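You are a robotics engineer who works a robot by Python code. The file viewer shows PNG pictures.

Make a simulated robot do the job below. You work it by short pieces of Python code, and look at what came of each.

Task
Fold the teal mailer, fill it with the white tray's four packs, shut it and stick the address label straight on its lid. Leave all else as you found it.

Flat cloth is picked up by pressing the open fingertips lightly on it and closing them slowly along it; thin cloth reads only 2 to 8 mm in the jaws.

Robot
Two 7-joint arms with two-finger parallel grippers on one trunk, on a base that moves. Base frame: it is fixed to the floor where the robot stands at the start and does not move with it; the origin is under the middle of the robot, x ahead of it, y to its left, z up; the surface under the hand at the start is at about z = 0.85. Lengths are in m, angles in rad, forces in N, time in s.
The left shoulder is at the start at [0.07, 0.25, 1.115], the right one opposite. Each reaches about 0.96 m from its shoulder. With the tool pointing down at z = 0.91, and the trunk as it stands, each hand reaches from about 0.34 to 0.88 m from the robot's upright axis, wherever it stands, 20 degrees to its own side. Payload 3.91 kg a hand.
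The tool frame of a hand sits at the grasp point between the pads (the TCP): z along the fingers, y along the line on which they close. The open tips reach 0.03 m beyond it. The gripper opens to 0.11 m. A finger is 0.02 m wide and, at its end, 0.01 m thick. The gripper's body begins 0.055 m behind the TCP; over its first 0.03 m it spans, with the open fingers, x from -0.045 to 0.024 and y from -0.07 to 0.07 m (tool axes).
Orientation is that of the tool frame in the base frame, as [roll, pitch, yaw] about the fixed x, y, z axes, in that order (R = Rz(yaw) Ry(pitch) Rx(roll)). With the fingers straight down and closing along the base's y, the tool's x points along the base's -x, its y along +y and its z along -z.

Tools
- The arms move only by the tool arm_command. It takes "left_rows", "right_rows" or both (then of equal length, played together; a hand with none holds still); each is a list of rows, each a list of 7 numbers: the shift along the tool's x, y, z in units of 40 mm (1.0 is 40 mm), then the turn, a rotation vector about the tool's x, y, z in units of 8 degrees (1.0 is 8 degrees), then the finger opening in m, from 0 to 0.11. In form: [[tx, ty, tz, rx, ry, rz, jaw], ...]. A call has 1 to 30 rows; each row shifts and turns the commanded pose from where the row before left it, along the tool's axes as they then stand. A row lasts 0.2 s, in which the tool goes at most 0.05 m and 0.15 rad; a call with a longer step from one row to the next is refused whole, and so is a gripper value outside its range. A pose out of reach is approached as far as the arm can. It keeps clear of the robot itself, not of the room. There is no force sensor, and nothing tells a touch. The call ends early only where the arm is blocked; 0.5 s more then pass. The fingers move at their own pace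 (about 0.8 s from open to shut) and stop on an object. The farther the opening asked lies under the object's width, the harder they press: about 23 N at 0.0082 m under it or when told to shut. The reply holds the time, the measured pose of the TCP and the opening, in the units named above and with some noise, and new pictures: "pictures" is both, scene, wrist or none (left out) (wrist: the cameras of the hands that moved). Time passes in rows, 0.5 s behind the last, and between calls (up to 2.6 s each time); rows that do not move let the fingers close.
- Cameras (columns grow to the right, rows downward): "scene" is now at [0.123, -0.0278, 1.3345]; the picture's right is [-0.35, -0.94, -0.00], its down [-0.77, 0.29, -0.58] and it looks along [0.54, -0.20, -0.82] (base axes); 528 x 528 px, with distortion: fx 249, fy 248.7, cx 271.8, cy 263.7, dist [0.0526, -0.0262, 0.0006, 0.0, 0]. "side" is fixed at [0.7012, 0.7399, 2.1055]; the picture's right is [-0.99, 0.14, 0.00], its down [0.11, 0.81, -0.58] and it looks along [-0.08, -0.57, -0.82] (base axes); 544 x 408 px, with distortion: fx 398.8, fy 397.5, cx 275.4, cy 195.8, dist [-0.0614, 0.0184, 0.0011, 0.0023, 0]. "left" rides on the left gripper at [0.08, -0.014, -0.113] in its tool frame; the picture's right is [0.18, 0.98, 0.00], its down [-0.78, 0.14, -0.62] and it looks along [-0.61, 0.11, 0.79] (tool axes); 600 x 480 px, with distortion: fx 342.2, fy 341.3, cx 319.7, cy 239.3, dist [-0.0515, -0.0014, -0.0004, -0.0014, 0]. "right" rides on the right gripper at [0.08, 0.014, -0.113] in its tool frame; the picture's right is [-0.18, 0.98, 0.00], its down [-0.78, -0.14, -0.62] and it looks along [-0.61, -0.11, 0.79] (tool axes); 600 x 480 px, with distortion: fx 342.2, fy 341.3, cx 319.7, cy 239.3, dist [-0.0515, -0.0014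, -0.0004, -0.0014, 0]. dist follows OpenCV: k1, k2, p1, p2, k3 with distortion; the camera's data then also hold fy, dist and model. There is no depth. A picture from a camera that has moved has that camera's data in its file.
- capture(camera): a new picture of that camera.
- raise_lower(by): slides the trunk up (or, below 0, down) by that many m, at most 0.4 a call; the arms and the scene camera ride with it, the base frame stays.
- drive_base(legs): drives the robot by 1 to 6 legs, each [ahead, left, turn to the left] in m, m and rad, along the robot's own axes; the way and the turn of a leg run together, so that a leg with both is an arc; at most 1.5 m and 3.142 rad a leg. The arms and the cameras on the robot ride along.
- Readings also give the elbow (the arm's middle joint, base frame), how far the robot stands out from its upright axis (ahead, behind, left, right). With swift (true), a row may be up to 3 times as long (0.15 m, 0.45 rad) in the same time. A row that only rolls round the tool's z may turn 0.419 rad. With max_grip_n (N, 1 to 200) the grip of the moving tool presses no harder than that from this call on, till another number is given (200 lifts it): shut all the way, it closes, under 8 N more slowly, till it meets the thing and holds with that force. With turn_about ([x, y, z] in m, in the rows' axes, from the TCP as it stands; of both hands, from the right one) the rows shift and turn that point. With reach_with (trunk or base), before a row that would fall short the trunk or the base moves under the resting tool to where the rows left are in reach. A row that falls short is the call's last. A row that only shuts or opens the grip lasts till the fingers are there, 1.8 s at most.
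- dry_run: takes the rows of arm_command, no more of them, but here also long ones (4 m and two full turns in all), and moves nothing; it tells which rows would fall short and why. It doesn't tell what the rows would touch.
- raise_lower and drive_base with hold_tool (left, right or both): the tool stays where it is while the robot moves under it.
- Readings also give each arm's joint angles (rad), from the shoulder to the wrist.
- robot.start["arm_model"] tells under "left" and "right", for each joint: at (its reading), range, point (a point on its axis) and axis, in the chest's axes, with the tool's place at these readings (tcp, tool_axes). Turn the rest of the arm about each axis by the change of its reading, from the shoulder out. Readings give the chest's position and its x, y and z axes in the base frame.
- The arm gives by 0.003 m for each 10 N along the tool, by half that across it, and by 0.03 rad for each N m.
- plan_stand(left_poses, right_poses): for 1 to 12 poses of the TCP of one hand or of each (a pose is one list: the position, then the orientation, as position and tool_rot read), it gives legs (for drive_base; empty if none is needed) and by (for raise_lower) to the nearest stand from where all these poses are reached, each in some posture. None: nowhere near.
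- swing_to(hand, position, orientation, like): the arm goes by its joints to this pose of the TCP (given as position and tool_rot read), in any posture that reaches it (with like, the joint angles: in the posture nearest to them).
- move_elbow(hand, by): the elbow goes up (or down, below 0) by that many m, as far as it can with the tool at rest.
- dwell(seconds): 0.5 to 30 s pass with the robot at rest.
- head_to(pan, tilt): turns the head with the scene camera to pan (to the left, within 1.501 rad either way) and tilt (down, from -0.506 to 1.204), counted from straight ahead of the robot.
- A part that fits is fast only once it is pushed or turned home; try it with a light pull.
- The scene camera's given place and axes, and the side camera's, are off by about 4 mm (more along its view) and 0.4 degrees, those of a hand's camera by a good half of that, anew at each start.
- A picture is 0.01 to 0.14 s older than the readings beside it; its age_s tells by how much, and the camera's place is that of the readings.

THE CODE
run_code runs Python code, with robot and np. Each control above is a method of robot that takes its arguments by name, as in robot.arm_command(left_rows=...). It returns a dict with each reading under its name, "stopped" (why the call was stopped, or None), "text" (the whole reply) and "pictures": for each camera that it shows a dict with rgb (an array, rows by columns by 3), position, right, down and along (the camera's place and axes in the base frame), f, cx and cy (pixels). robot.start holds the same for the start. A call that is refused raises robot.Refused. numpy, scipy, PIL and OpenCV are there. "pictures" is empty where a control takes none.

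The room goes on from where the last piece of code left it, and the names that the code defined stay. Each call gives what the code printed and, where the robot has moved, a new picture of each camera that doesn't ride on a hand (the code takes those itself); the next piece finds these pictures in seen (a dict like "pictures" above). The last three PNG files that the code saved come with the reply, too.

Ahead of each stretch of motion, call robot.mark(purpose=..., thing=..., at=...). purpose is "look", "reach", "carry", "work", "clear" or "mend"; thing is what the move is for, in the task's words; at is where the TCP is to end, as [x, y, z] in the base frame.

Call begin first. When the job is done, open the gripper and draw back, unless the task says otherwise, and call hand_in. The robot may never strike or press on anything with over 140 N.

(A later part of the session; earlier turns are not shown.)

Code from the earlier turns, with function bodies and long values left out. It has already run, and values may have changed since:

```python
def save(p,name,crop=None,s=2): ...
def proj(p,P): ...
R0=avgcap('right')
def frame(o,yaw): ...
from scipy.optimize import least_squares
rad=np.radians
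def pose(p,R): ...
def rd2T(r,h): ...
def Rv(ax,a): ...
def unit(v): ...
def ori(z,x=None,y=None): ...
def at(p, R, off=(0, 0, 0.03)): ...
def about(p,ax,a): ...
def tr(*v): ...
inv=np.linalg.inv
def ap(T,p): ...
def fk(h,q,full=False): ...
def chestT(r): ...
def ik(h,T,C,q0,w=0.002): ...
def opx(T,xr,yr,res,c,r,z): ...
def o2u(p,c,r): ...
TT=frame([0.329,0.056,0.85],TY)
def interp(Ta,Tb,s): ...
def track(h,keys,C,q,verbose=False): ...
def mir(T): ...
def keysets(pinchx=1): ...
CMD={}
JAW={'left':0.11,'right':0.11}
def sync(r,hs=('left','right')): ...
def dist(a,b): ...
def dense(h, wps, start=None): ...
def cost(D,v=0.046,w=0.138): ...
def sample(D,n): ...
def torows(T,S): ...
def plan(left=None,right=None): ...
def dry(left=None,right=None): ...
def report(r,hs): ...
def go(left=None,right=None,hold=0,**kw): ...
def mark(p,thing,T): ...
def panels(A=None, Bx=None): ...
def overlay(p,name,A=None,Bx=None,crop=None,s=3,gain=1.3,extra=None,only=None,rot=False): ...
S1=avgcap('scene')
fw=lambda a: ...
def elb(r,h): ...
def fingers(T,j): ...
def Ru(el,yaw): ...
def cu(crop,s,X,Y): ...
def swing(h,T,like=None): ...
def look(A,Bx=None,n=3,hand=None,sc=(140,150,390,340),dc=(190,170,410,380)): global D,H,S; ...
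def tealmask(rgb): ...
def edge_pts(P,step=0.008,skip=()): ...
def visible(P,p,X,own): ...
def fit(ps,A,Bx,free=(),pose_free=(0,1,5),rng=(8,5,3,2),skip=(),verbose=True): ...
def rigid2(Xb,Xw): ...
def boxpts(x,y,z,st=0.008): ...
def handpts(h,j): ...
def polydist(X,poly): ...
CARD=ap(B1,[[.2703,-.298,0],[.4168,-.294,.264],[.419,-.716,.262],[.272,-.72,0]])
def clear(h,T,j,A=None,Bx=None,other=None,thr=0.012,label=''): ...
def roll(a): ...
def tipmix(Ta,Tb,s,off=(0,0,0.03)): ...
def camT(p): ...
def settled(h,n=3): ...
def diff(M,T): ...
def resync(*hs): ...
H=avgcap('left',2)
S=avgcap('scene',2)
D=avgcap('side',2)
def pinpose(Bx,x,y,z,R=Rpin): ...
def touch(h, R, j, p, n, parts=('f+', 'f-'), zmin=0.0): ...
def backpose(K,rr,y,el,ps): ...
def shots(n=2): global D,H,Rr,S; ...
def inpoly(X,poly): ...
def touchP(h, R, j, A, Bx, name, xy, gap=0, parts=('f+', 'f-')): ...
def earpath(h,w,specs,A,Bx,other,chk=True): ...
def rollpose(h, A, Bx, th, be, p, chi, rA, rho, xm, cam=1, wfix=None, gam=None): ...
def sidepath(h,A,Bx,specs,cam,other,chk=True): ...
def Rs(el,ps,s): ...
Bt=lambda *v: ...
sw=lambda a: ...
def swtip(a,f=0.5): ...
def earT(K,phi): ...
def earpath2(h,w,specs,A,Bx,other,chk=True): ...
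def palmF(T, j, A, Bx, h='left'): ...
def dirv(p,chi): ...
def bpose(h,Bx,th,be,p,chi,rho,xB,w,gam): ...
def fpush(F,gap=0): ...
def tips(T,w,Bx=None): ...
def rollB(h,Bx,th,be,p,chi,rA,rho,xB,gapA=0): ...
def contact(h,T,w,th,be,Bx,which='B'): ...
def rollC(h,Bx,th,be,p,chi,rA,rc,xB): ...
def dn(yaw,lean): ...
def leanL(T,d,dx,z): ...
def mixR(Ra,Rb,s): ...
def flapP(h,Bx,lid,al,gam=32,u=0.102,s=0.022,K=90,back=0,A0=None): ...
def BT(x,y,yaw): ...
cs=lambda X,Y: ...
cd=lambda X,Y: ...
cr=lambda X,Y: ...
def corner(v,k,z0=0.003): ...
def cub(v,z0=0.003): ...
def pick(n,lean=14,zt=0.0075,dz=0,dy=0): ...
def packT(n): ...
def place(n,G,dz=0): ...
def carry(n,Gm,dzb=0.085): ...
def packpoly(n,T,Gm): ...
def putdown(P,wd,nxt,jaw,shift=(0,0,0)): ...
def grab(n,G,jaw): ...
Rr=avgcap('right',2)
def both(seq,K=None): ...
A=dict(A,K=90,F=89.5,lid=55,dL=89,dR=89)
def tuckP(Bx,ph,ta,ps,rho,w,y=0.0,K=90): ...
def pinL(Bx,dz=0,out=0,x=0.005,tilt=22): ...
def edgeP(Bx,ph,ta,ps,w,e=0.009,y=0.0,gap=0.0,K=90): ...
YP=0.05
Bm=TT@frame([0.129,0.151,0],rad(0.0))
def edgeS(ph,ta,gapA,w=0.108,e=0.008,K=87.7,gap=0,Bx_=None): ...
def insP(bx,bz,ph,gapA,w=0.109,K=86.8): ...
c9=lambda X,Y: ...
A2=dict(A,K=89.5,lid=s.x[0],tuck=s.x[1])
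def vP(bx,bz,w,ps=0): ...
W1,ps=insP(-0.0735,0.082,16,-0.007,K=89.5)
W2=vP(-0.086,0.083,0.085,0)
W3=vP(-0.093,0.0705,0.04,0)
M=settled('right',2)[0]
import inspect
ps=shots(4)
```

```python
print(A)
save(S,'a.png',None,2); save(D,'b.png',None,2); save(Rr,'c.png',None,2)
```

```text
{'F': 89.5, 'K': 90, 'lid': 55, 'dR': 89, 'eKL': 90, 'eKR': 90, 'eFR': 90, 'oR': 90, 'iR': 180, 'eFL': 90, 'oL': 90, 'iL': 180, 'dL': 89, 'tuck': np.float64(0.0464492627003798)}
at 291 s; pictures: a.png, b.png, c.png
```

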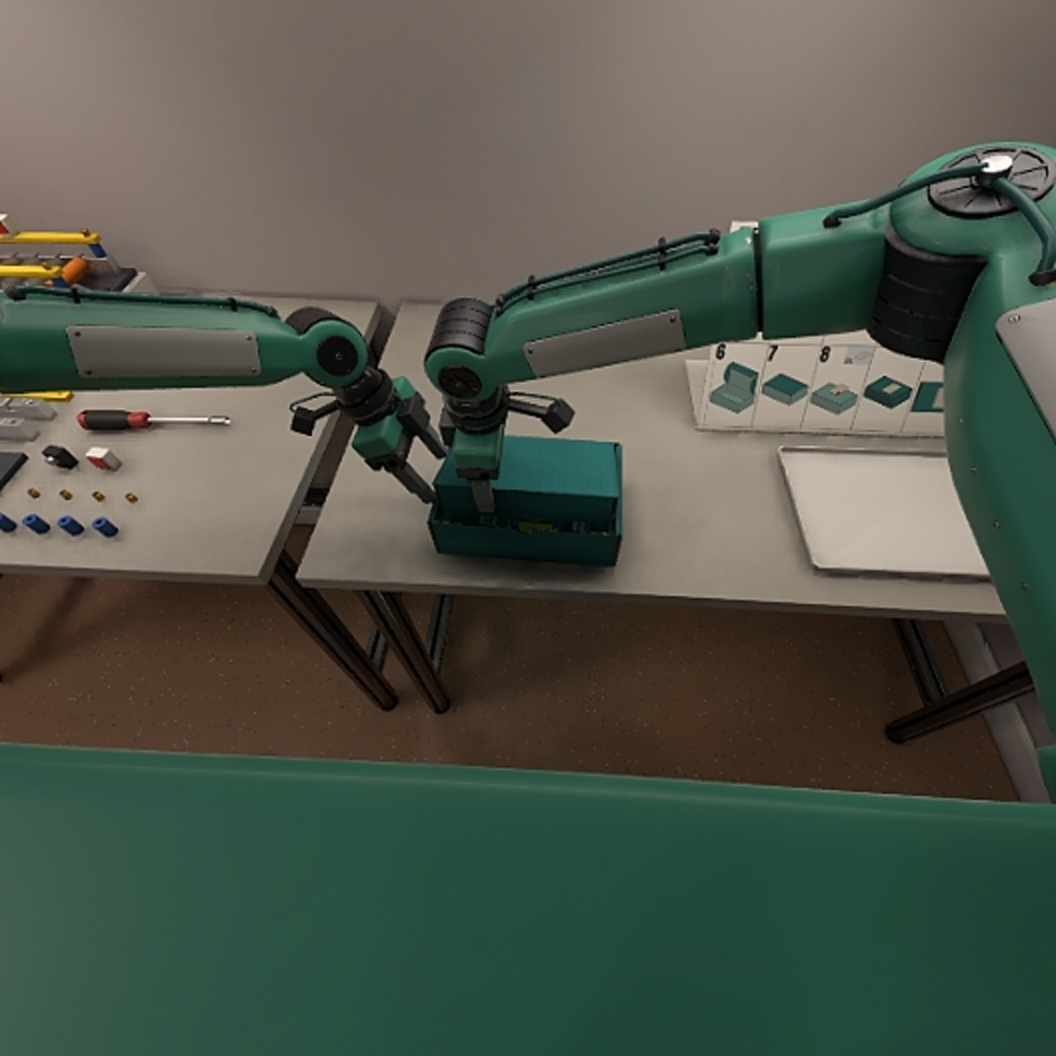

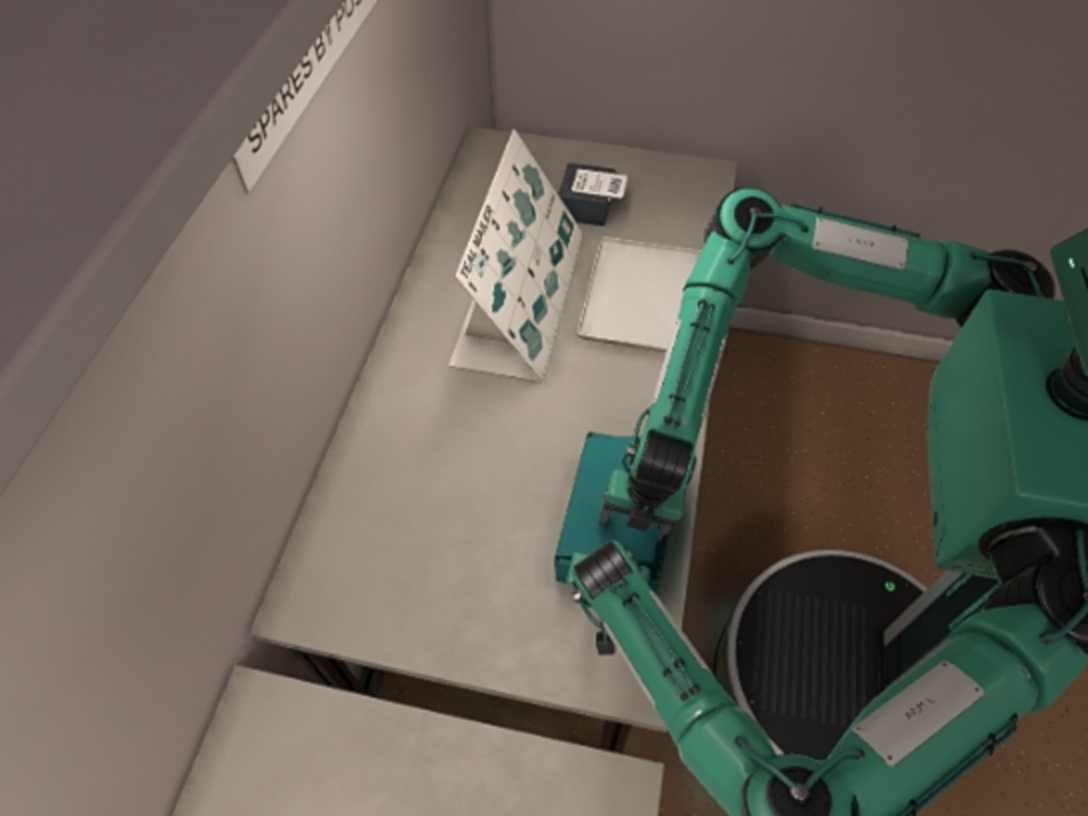

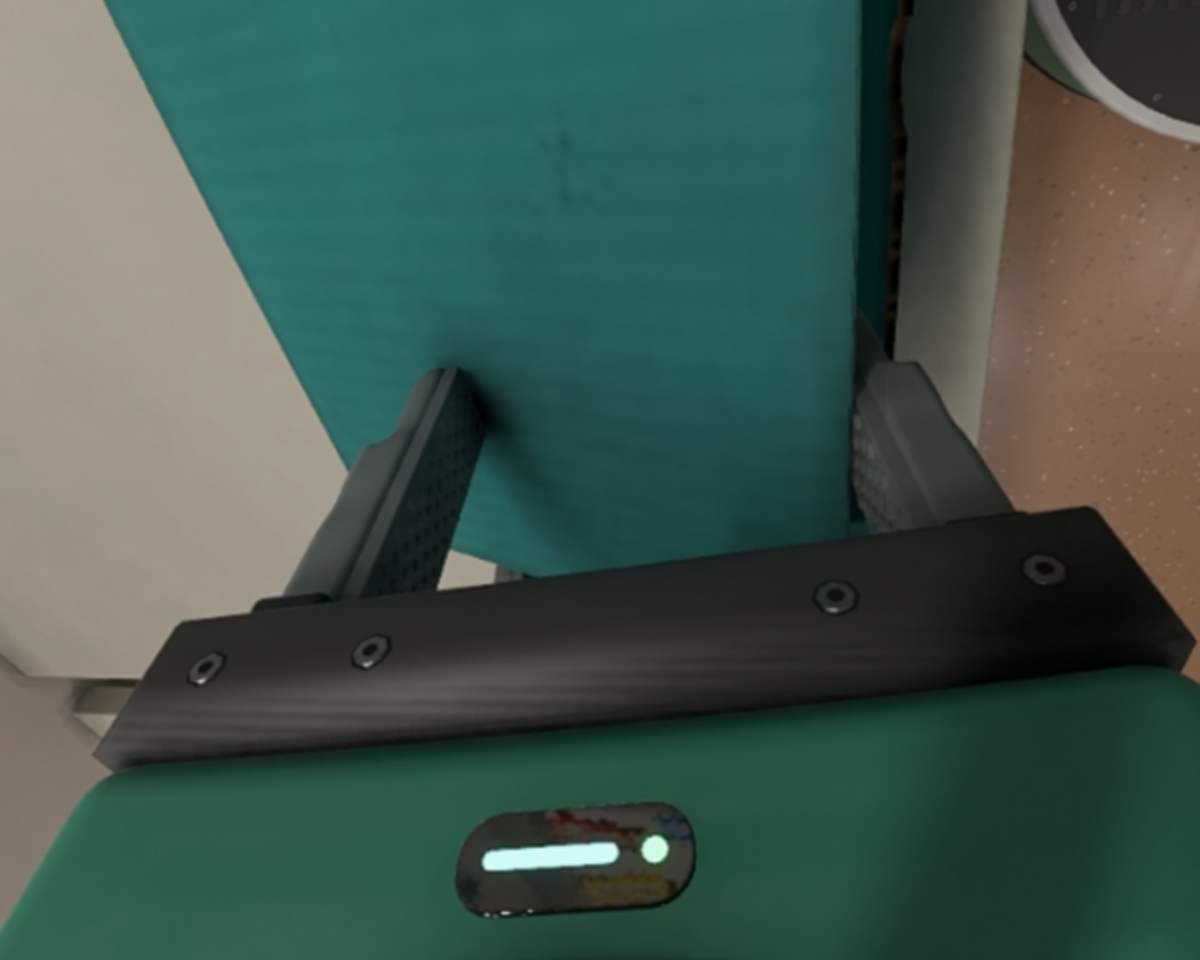

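```python
ps=shots(8)
A0=dict(A,K=88,lid=180-88-22.5,tuck=120)
only=['base','F','K','lid','tuck','oL','oR']
def gam(p,g=0.6):
    q=dict(p);q['rgb']=(255*(p['rgb']/255.)**g).astype(np.uint8);return q
save(gam(S),'a.png',(205,205,325,295),9)
overlay(gam(S),'b.png',A0,Bm,(205,205,325,295),9,1.0,only=only)
save(gam(H),'c.png',None,2)
```

```text
at 297 s; pictures: a.png, b.png, c.png
```

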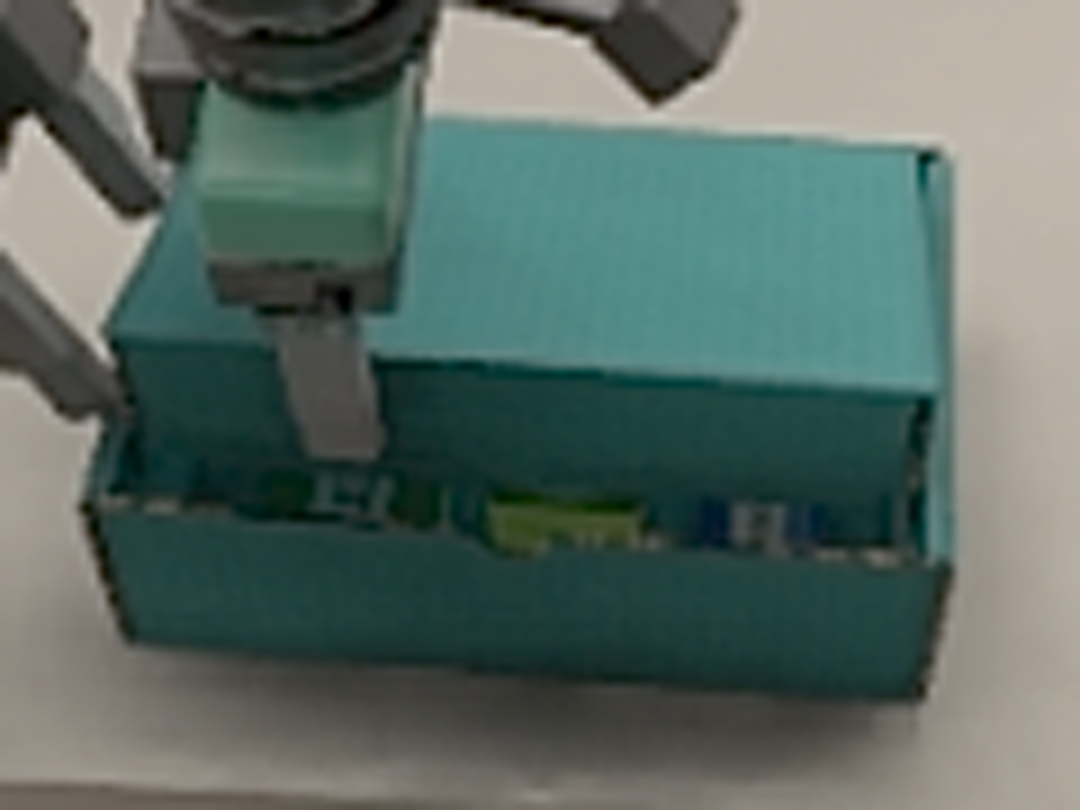

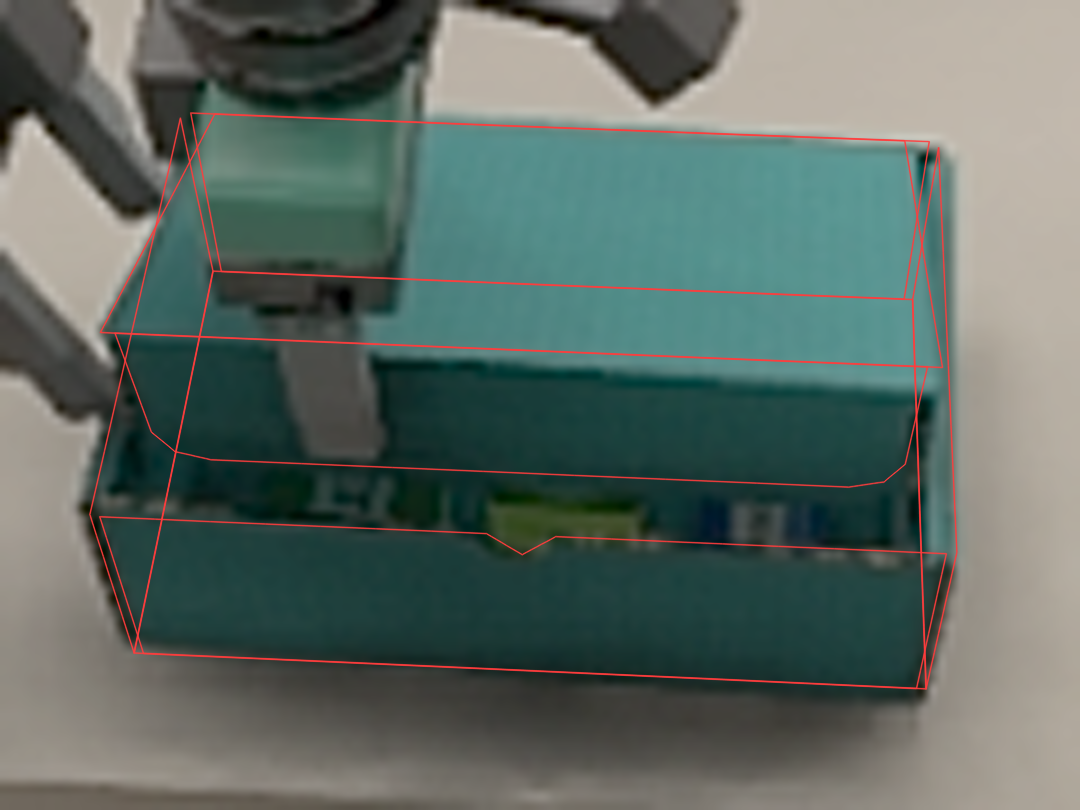

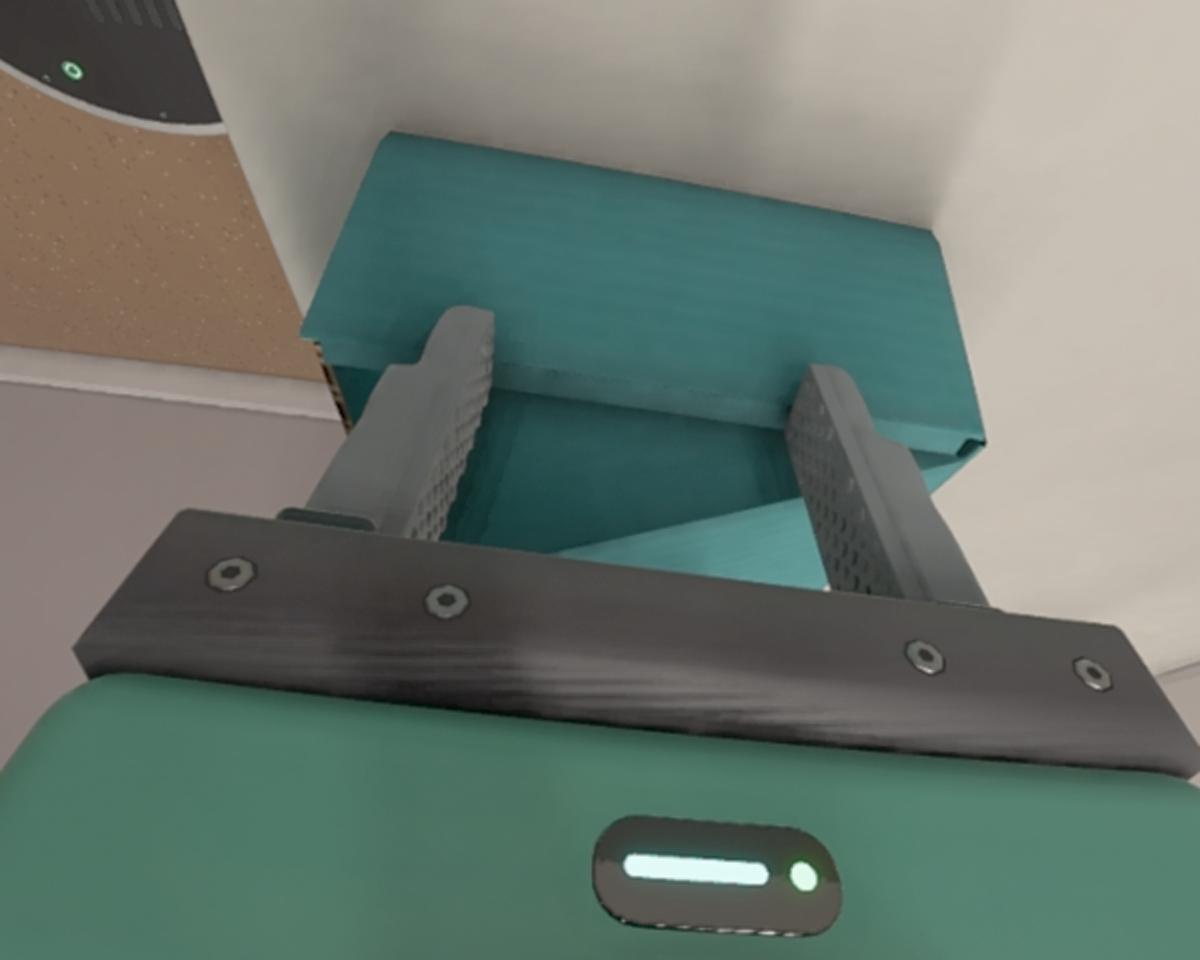

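```python
def px(crop,s,X,Y): return np.array([(X+.5)/s-.5+crop[0],(Y+.5)/s-.5+crop[1]])
c=(205,205)
ob=[(S,px(c,9,128,640),[-.0825,.1265,0.001]),(S,px(c,9,925,700),[-.0825,-.1265,.001]),(S,px(c,9,85,505),[-.0825,.1265,.0775]),(S,px(c,9,952,567),[-.0825,-.1265,.0775]),(S,px(c,9,950,150),[.0825,-.1265,.0775]),
(H,px((0,0),2,390,131),[-.081,.1265,.001]),(H,px((0,0),2,933,231),[.081,.1265,.001]),(H,px((0,0),2,302,335),[-.081,.1265,.0775]),(H,px((0,0),2,985,441),[.081,.1265,.0775])]
def rs(x):
    Bx=BT(x[0],x[1],x[2]);return np.concatenate([(proj(p,ap(Bx,[X]))[0]-uv)*np.linalg.norm(ap(Bx,X)-p['position'])/p['f']*1000 for p,uv,X in ob])
s=least_squares(rs,[.129,.151,0],x_scale=[.001,.001,1]);print(s.x,np.round(s.fun,1))
Bn=BT(*s.x)
for ph,ta in((20.5,112),):
    A0=dict(A,K=88,lid=180-88-ph,tuck=ta)
    TR=settled('right')[0];TL=settled('left')[0]
    overlay(gam(S),'a.png',A0,Bn,(205,205,325,295),9,1.0,only=only,extra=fingers(TR,.079))
    overlay(gam(Rr),'b.png',A0,Bn,None,2,1.0,only=only,extra=fingers(TR,.079))
    overlay(gam(H),'c.png',A0,Bn,None,2,1.0,only=only,extra=fingers(TL,.07))
print(tips(TR,.079,Bn),tips(TL,.07,Bn), Bn[:3,:3].T@TR[:3,:3])
print(ap(inv(Bn),panels(A0,Bn)[0]['tuck']))
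```

```text
[ 0.1291  0.1524 -1.3348] [-2.7  2.8 -1.6  0.3 -3.5  0.6 -0.3 -1.4 -1.7 -0.6  2.3  2.7 -1.9  1.3  3.6  2.1 -3.2 -0.4]
[[-0.0663  0.0499  0.0923]
 [ 0.022   0.0509  0.1034]] [[ 0.0334  0.1279  0.0759]
 [-0.0466  0.1283  0.0751]] [[ 0.0125 -0.9921  0.1249]
 [-0.9999 -0.0118  0.0058]
 [-0.0043 -0.1249 -0.9922]]
[[-0.0653 -0.11    0.1321]
 [-0.0639 -0.11    0.0792]
 [-0.0636 -0.105   0.0682]
 [-0.0635 -0.095   0.0642]
 [-0.0635  0.095   0.0642]
 [-0.0636  0.105   0.0682]
 [-0.0639  0.11    0.0792]
 [-0.0653  0.11    0.1321]]
at 299 s; pictures: a.png, b.png, c.png
```

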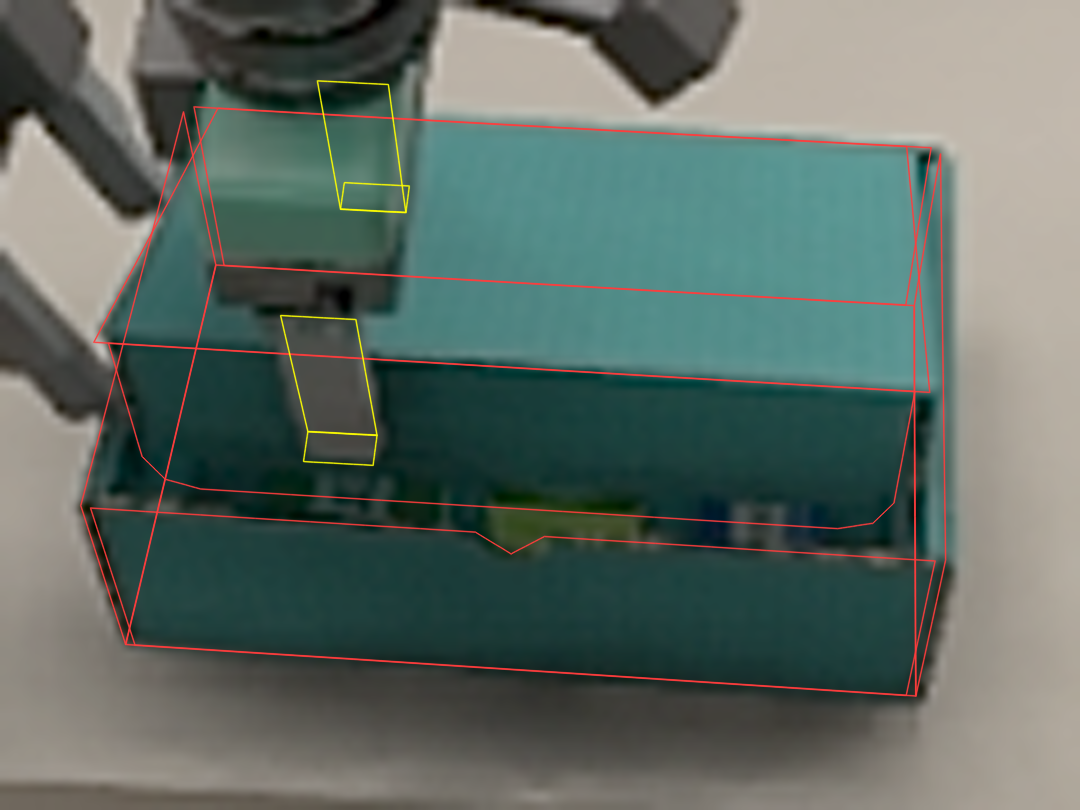

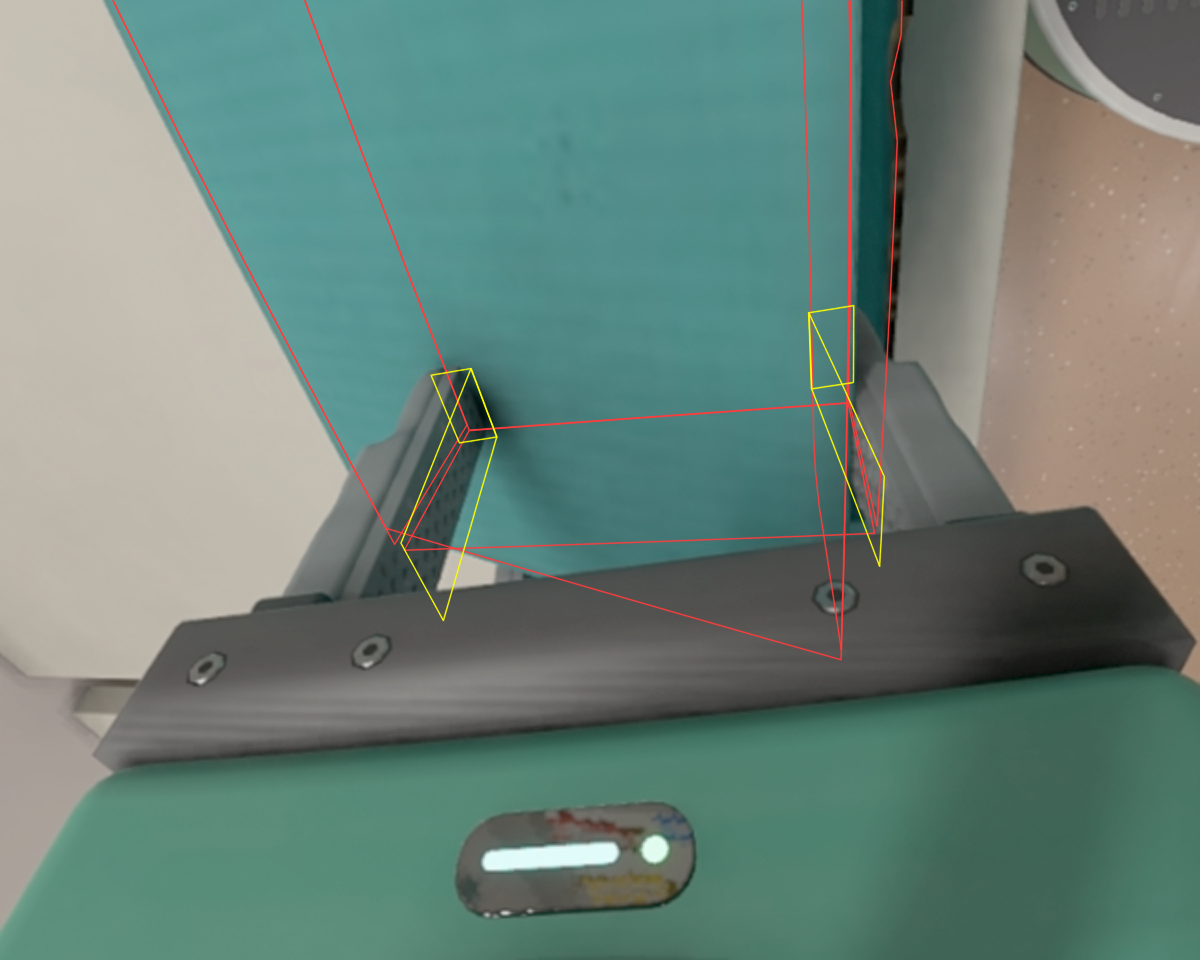

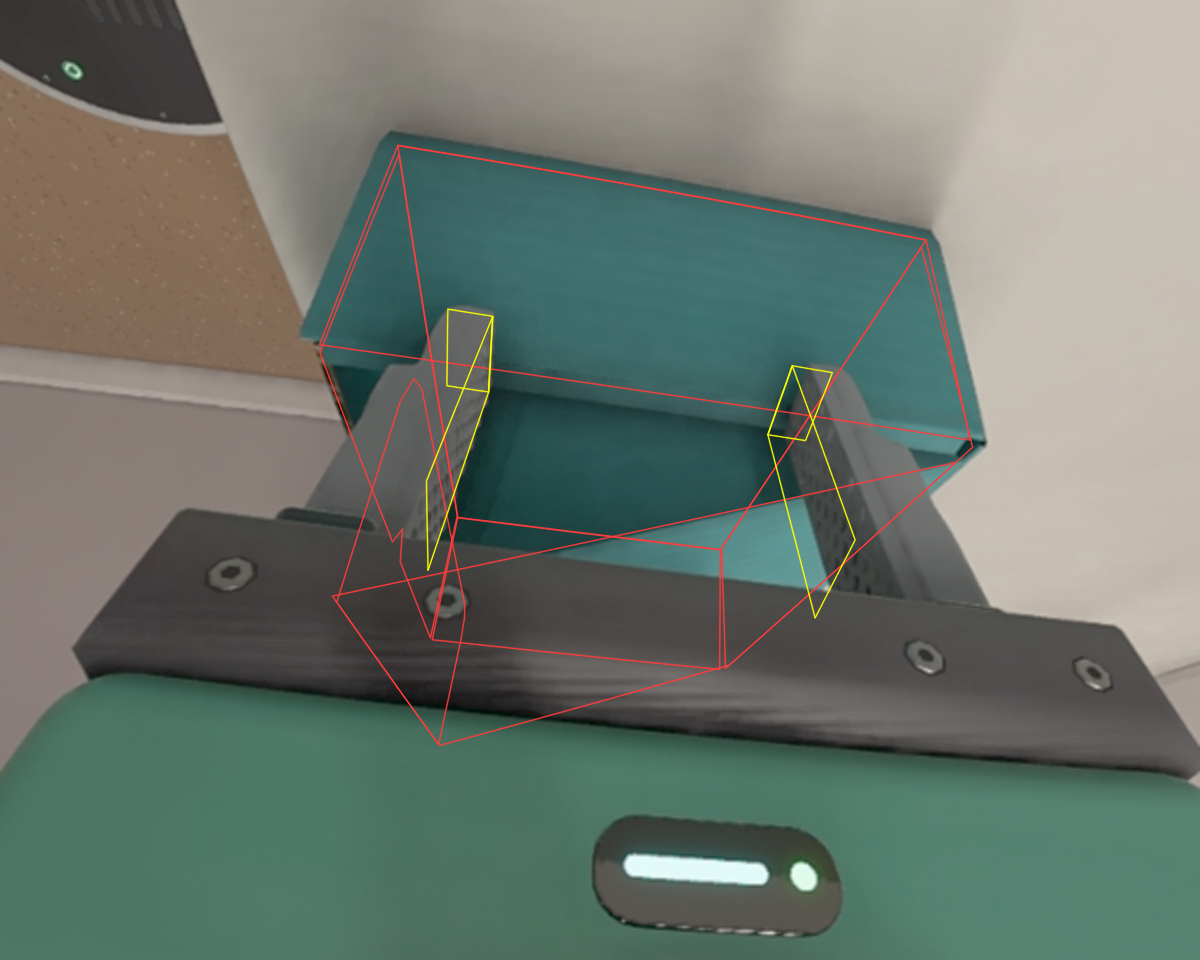

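```python
B=Bm=Bn
resync('left','right')
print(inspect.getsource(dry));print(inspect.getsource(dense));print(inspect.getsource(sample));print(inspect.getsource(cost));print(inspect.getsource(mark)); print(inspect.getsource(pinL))
def aP(ax,az,w,ps,y=0.05):
    R=Bm[:3,:3]@ori([np.sin(rad(ps)),0,-np.cos(rad(ps))],x=[0,-1,0]);return at(ap(Bm,[ax,y,az]),R,(0,-w/2-.005,.03))
JAW['right']=0.082
WR=[(aP(0.008,0.115,.084,3),.084,0.01,0.5),(aP(-.043,0.135,.07,-3,.04),.07,0.006,0.6),(aP(-.050,0.105,.06,-3,.04),.06,0.01,0.4),(aP(-.052,0.082,.06,-3,.04),.06,0,0.3)]
for w in WR: print(tips(w[0],w[1]))
print(dry(right=WR))
print(ap(inv(TT),[0.38,-0.6,0.93]))
```

```text
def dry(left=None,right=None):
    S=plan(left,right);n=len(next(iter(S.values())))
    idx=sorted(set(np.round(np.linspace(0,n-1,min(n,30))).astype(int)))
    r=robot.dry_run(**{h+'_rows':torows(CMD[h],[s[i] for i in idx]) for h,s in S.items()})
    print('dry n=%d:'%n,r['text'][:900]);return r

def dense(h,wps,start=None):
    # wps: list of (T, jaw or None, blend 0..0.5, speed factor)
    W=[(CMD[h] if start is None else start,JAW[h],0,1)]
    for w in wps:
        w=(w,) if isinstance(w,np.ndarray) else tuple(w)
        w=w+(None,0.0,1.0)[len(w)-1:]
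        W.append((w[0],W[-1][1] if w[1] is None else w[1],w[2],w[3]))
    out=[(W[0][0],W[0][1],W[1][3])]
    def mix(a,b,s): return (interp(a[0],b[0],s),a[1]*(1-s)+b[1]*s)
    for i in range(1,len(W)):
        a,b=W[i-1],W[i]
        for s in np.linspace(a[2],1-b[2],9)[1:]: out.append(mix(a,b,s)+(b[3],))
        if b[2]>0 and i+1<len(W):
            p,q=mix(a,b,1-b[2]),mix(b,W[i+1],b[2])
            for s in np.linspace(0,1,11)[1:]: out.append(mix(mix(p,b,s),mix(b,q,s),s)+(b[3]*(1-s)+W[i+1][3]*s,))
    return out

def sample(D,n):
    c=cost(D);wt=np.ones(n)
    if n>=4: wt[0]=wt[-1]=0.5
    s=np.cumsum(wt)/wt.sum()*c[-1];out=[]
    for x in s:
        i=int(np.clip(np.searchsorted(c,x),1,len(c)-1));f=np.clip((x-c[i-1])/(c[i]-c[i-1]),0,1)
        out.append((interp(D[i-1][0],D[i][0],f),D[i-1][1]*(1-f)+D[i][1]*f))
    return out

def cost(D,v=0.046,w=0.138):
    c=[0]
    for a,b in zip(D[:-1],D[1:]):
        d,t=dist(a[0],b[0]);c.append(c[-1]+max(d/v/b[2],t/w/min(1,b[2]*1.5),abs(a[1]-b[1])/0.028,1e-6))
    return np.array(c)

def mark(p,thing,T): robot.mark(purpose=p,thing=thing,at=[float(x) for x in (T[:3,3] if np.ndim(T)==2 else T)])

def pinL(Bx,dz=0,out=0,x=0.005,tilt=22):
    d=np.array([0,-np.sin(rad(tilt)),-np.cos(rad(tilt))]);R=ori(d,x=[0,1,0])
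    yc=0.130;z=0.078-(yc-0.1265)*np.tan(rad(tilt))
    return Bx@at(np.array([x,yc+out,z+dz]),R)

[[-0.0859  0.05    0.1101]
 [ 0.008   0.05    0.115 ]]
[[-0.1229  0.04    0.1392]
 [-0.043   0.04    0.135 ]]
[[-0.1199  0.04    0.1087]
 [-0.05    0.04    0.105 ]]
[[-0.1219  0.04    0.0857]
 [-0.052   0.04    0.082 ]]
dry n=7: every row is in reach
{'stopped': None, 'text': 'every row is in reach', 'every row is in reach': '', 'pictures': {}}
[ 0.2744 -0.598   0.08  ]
at 302 s; pictures: scene, side
```

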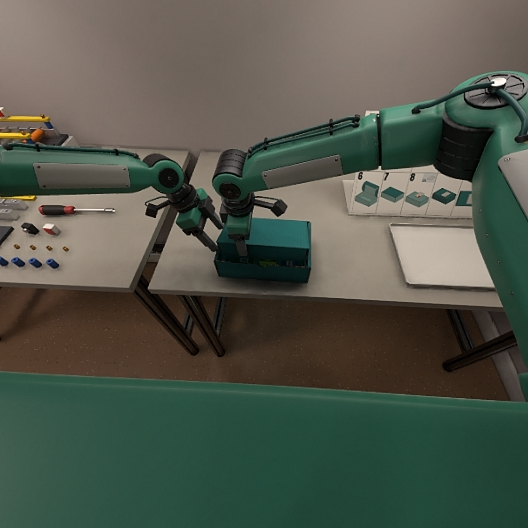

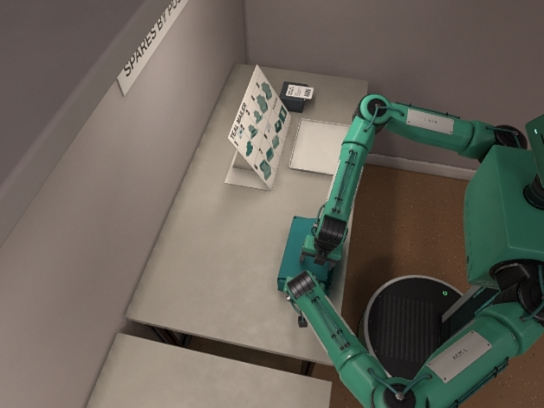

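```python
JAW['right']=0.084
W1=aP(0.021,0.0995,.102,3,.05)
print(tips(W1,.102))
mark('work','teal mailer lid (let the tuck flap in behind the front wall)',W1)
r=go(right=[(W1,.102,0,0.15)])
ps=shots(3)
save(gam(S),'a.png',(205,205,325,295),9);save(gam(Rr),'b.png',None,1.5)
```

```text
[[-0.0908  0.05    0.0936]
 [ 0.021   0.05    0.0995]]
rows 4 t 303.2
right tipB [-0.0351  0.0474  0.0916] errB mm [ 1.1 -2.7 -4.9] rot [0.1 2.4 0.5] open 0.1017 q [ 1.7   0.04 -1.91  1.52  1.71 -1.24 -0.13]
at 303 s; pictures: scene, side, a.png, b.png
```

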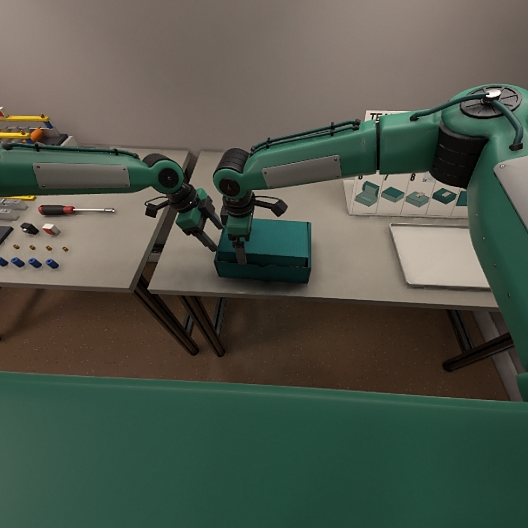

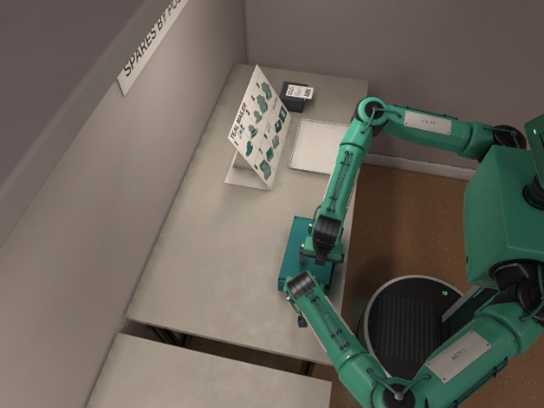

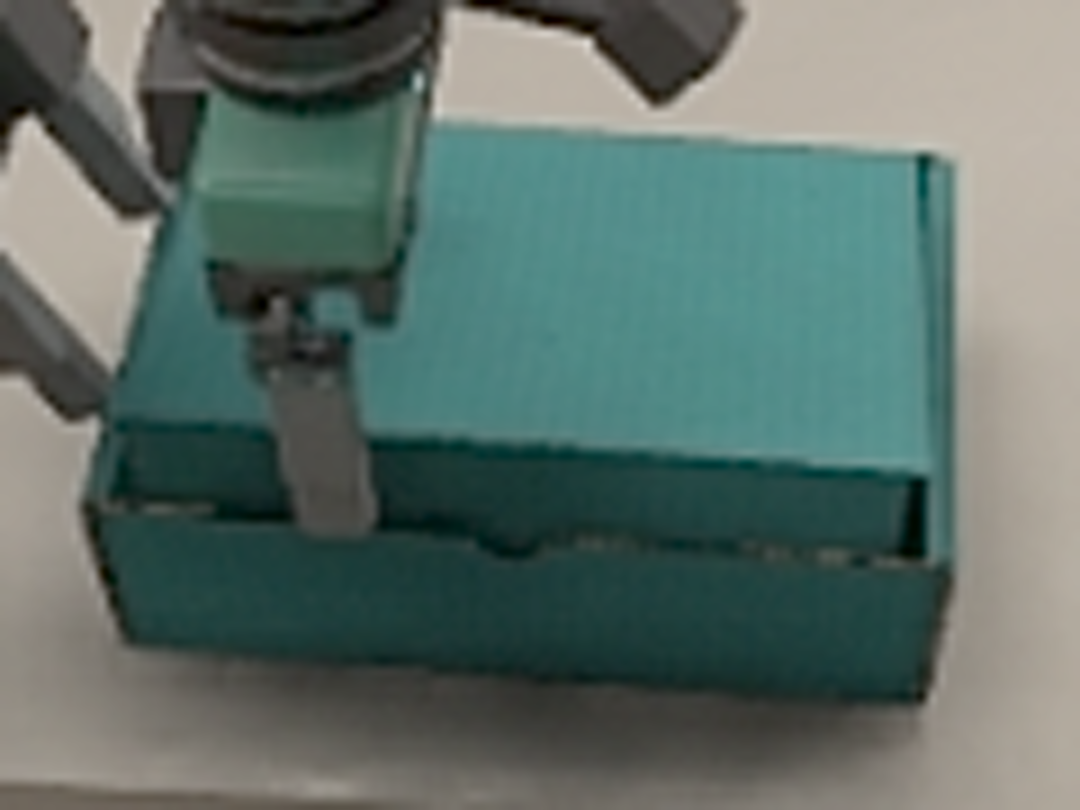

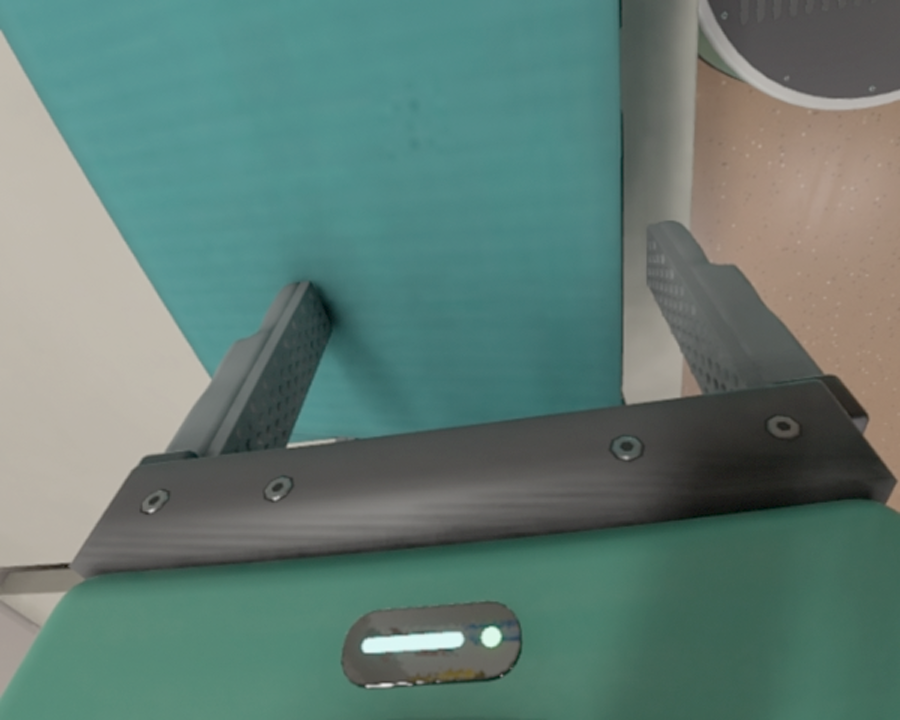

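```python
resync('right','left')
print(tips(CMD['right'],.102))
WR=[(aP(0.012,0.104,.098,1,.046),.098,0.3,0.5),(aP(-.046,0.116,.07,-3,.035),.07,0.25,0.6),(aP(-.051,0.095,.06,-3,.035),.06,0.3,0.3),(aP(-.052,0.077,.06,-3,.035),.06,0,0.2)]
TLp=Bm@tr(0.0,0.06,0.11)@inv(Bm)@CMD['left']
WL=[(CMD['left']@tr(0,0,-0.03),.07,0.4,0.6),(TLp,.07,0,1)]
dry(left=WL,right=WR)
mark('work','teal mailer lid (press it shut)',WR[-1][0])
r=go(left=WL,right=WR)
print(tips(settled('right')[0],.06))
ps=shots(3)
save(gam(S),'a.png',(205,205,325,295),9);save(gam(Rr),'b.png',None,1.5);save(gam(H),'c.png',None,1.5)
```

```text
[[-0.0927  0.0479  0.0912]
 [ 0.0193  0.049   0.0924]]
dry n=7: every row is in reach
rows 7 t 305.2
left tipB [-0.0049  0.188   0.1857] errB mm [-0.3 -0.8  0.1] rot [ 0.1  0.1 -0. ] open 0.07 q [ 1.89  0.96 -1.96  1.8   2.02 -1.13 -0.91]
right tipB [-0.0859  0.0343  0.0788] errB mm [ 1.  -0.7  0. ] rot [-0.1 -0.1 -0.1] open 0.0596 q [ 1.7   0.08 -1.92  1.65  1.73 -1.22 -0.03]
[[-0.1218  0.0345  0.0815]
 [-0.0519  0.0344  0.0778]]
at 305 s; pictures: scene, side, a.png, b.png, c.png
```

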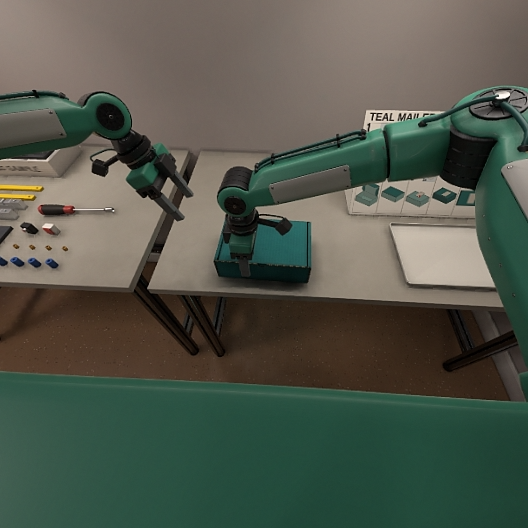

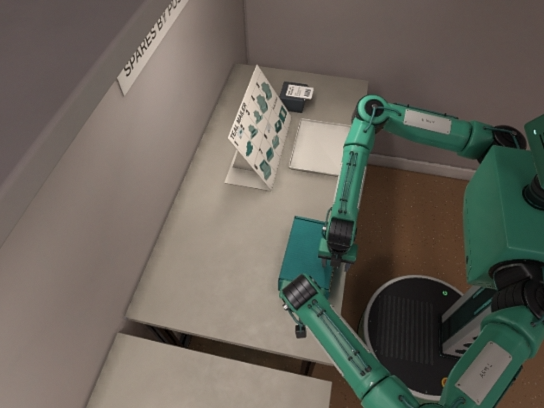

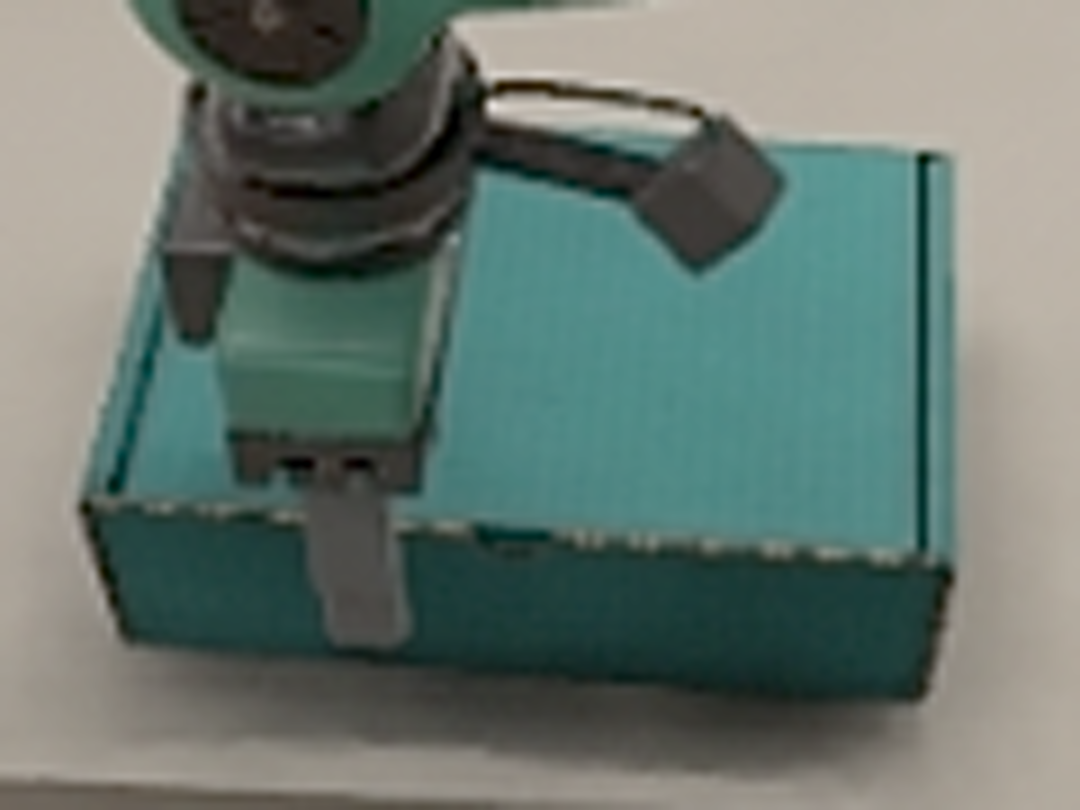

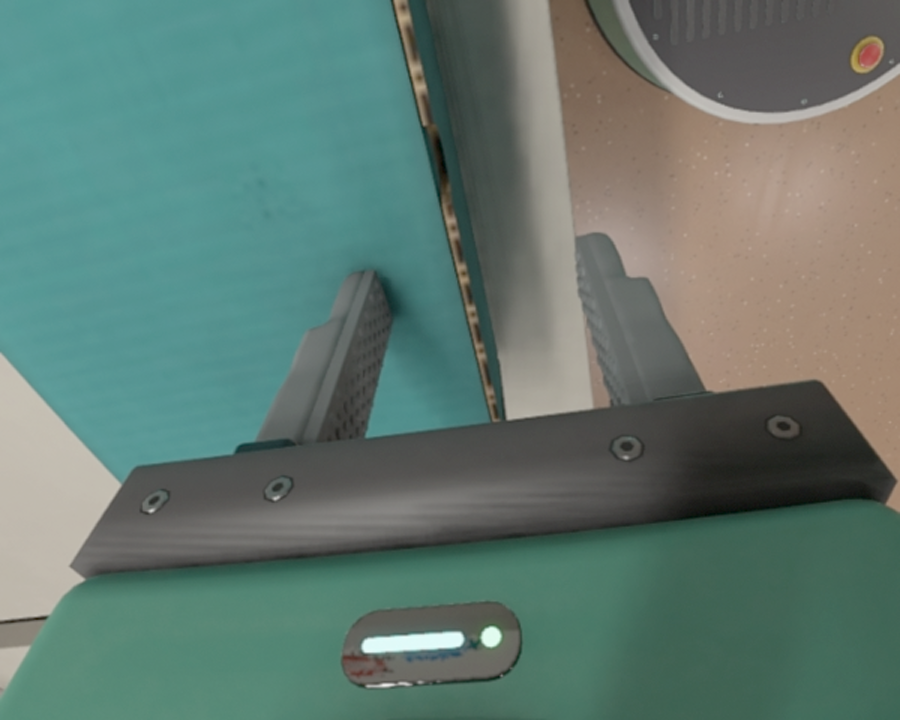

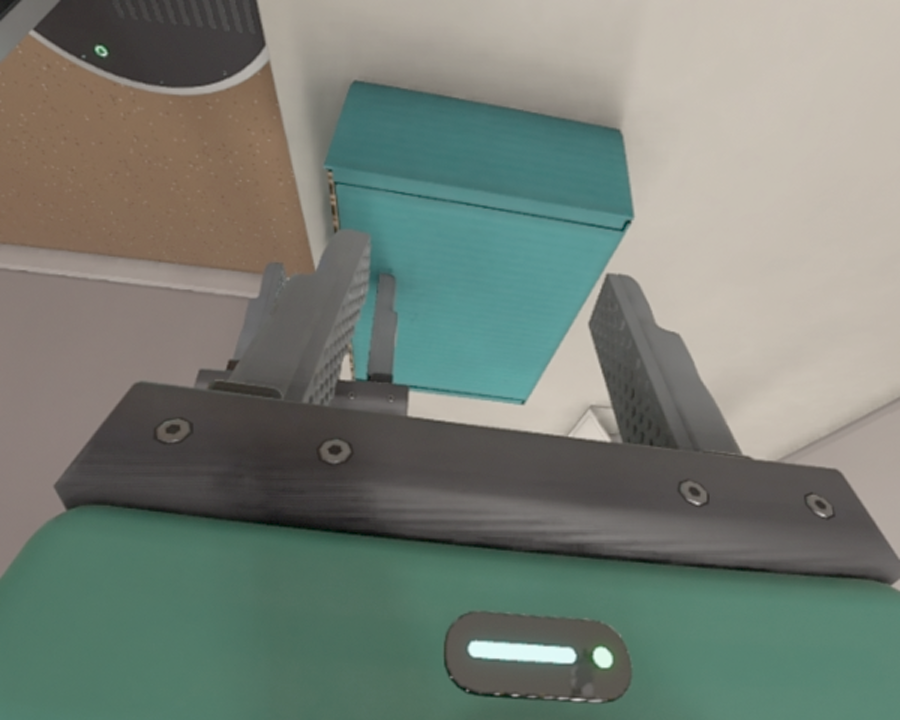

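```python
names=[k for k,v in list(globals().items()) if isinstance(v,dict) and 'rgb' in v and 'position' in v]
Lw=np.array([0.38,-0.60,0.93])
for k in names:
    p=globals()[k]
    try:
        uv=proj(p,[Lw])[0];uc=proj(p,[CARD.mean(0)])[0]
        print(k,p['rgb'].shape,'pos',np.round(ap(inv(TT),p['position']),3),'label uv',np.round(uv),'d %.2f'%np.linalg.norm(Lw-p['position']),'card uv',np.round(uc),'d %.2f'%np.linalg.norm(CARD.mean(0)-p['position']))
    except Exception as e: print(k,e)
save(R0,'a.png',None,2);save(S1,'b.png',None,2)
```

```text
S0 (528, 528, 3) pos [-0.164 -0.15   0.485] label uv [466. 209.] d 0.75 card uv [347. 158.] d 0.69
D0 (408, 544, 3) pos [0.113 0.77  1.256] label uv [305.  97.] d 1.81 card uv [264. 125.] d 1.60
L0 (480, 600, 3) pos [0.217 0.01  0.415] label uv [-10000. -10000.] d 0.70 card uv [-10000. -10000.] d 0.48
R0 (480, 600, 3) pos [ 0.13  -0.472  0.331] label uv [135. 167.] d 0.32 card uv [409. 347.] d 0.36
S1 (528, 528, 3) pos [-0.323  0.103  0.603] label uv [522. 211.] d 1.06 card uv [425. 168.] d 0.97
D1 (408, 544, 3) pos [0.113 0.77  1.256] label uv [305.  97.] d 1.81 card uv [264. 125.] d 1.60
L3 (480, 600, 3) pos [-0.115  0.23  -0.012] label uv [311. 279.] d 0.92 card uv [355. 183.] d 0.78
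S (528, 528, 3) pos [-0.322  0.108  0.602] label uv [523. 211.] d 1.06 card uv [426. 168.] d 0.97
D (408, 544, 3) pos [0.113 0.77  1.256] label uv [305.  97.] d 1.81 card uv [264. 125.] d 1.60
H (480, 600, 3) pos [0.115 0.471 0.287] label uv [327. 355.] d 1.10 card uv [396. 361.] d 0.87
Rr (480, 600, 3) pos [0.035 0.11  0.223] label uv [-10000. -10000.] d 0.76 card uv [-10000. -10000.] d 0.58
Rh (480, 600, 3) pos [-0.047  0.09   0.127] label uv [-98. 422.] d 0.76 card uv [106. 469.] d 0.62
Hf (480, 600, 3) pos [-0.05   0.308  0.096] label uv [-10000. -10000.] d 0.96 card uv [-10000. -10000.] d 0.79
Hh (480, 600, 3) pos [0.115 0.409 0.178] label uv [326. 394.] d 1.02 card uv [406. 413.] d 0.80
Ha (480, 600, 3) pos [-0.044  0.307  0.138] label uv [-10000. -10000.] d 0.96 card uv [-10000. -10000.] d 0.78
Hb (480, 600, 3) pos [-0.043  0.308  0.137] label uv [-10000. -10000.] d 0.96 card uv [-10000. -10000.] d 0.78
Hc (480, 600, 3) pos [-0.044  0.307  0.13 ] label uv [-10000. -10000.] d 0.96 card uv [-10000. -10000.] d 0.78
Hd (480, 600, 3) pos [-0.043  0.306  0.134] label uv [-10000. -10000.] d 0.96 card uv [-10000. -10000.] d 0.78
He (480, 600, 3) pos [-0.051  0.307  0.103] label uv [-10000. -10000.] d 0.96 card uv [-10000. -10000.] d 0.78
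Hg (480, 600, 3) pos [-0.052  0.307  0.103] label uv [-10000. -10000.] d 0.96 card uv [-10000. -10000.] d 0.79
S2 (528, 528, 3) pos [-0.325  0.105  0.603] label uv [522. 211.] d 1.06 card uv [425. 168.] d 0.97
D2 (408, 544, 3) pos [0.113 0.77  1.256] label uv [305.  97.] d 1.81 card uv [264. 125.] d 1.60
S4 (528, 528, 3) pos [-0.325  0.107  0.603] label uv [522. 212.] d 1.06 card uv [425. 168.] d 0.97
at 305 s; pictures: a.png, b.png
```

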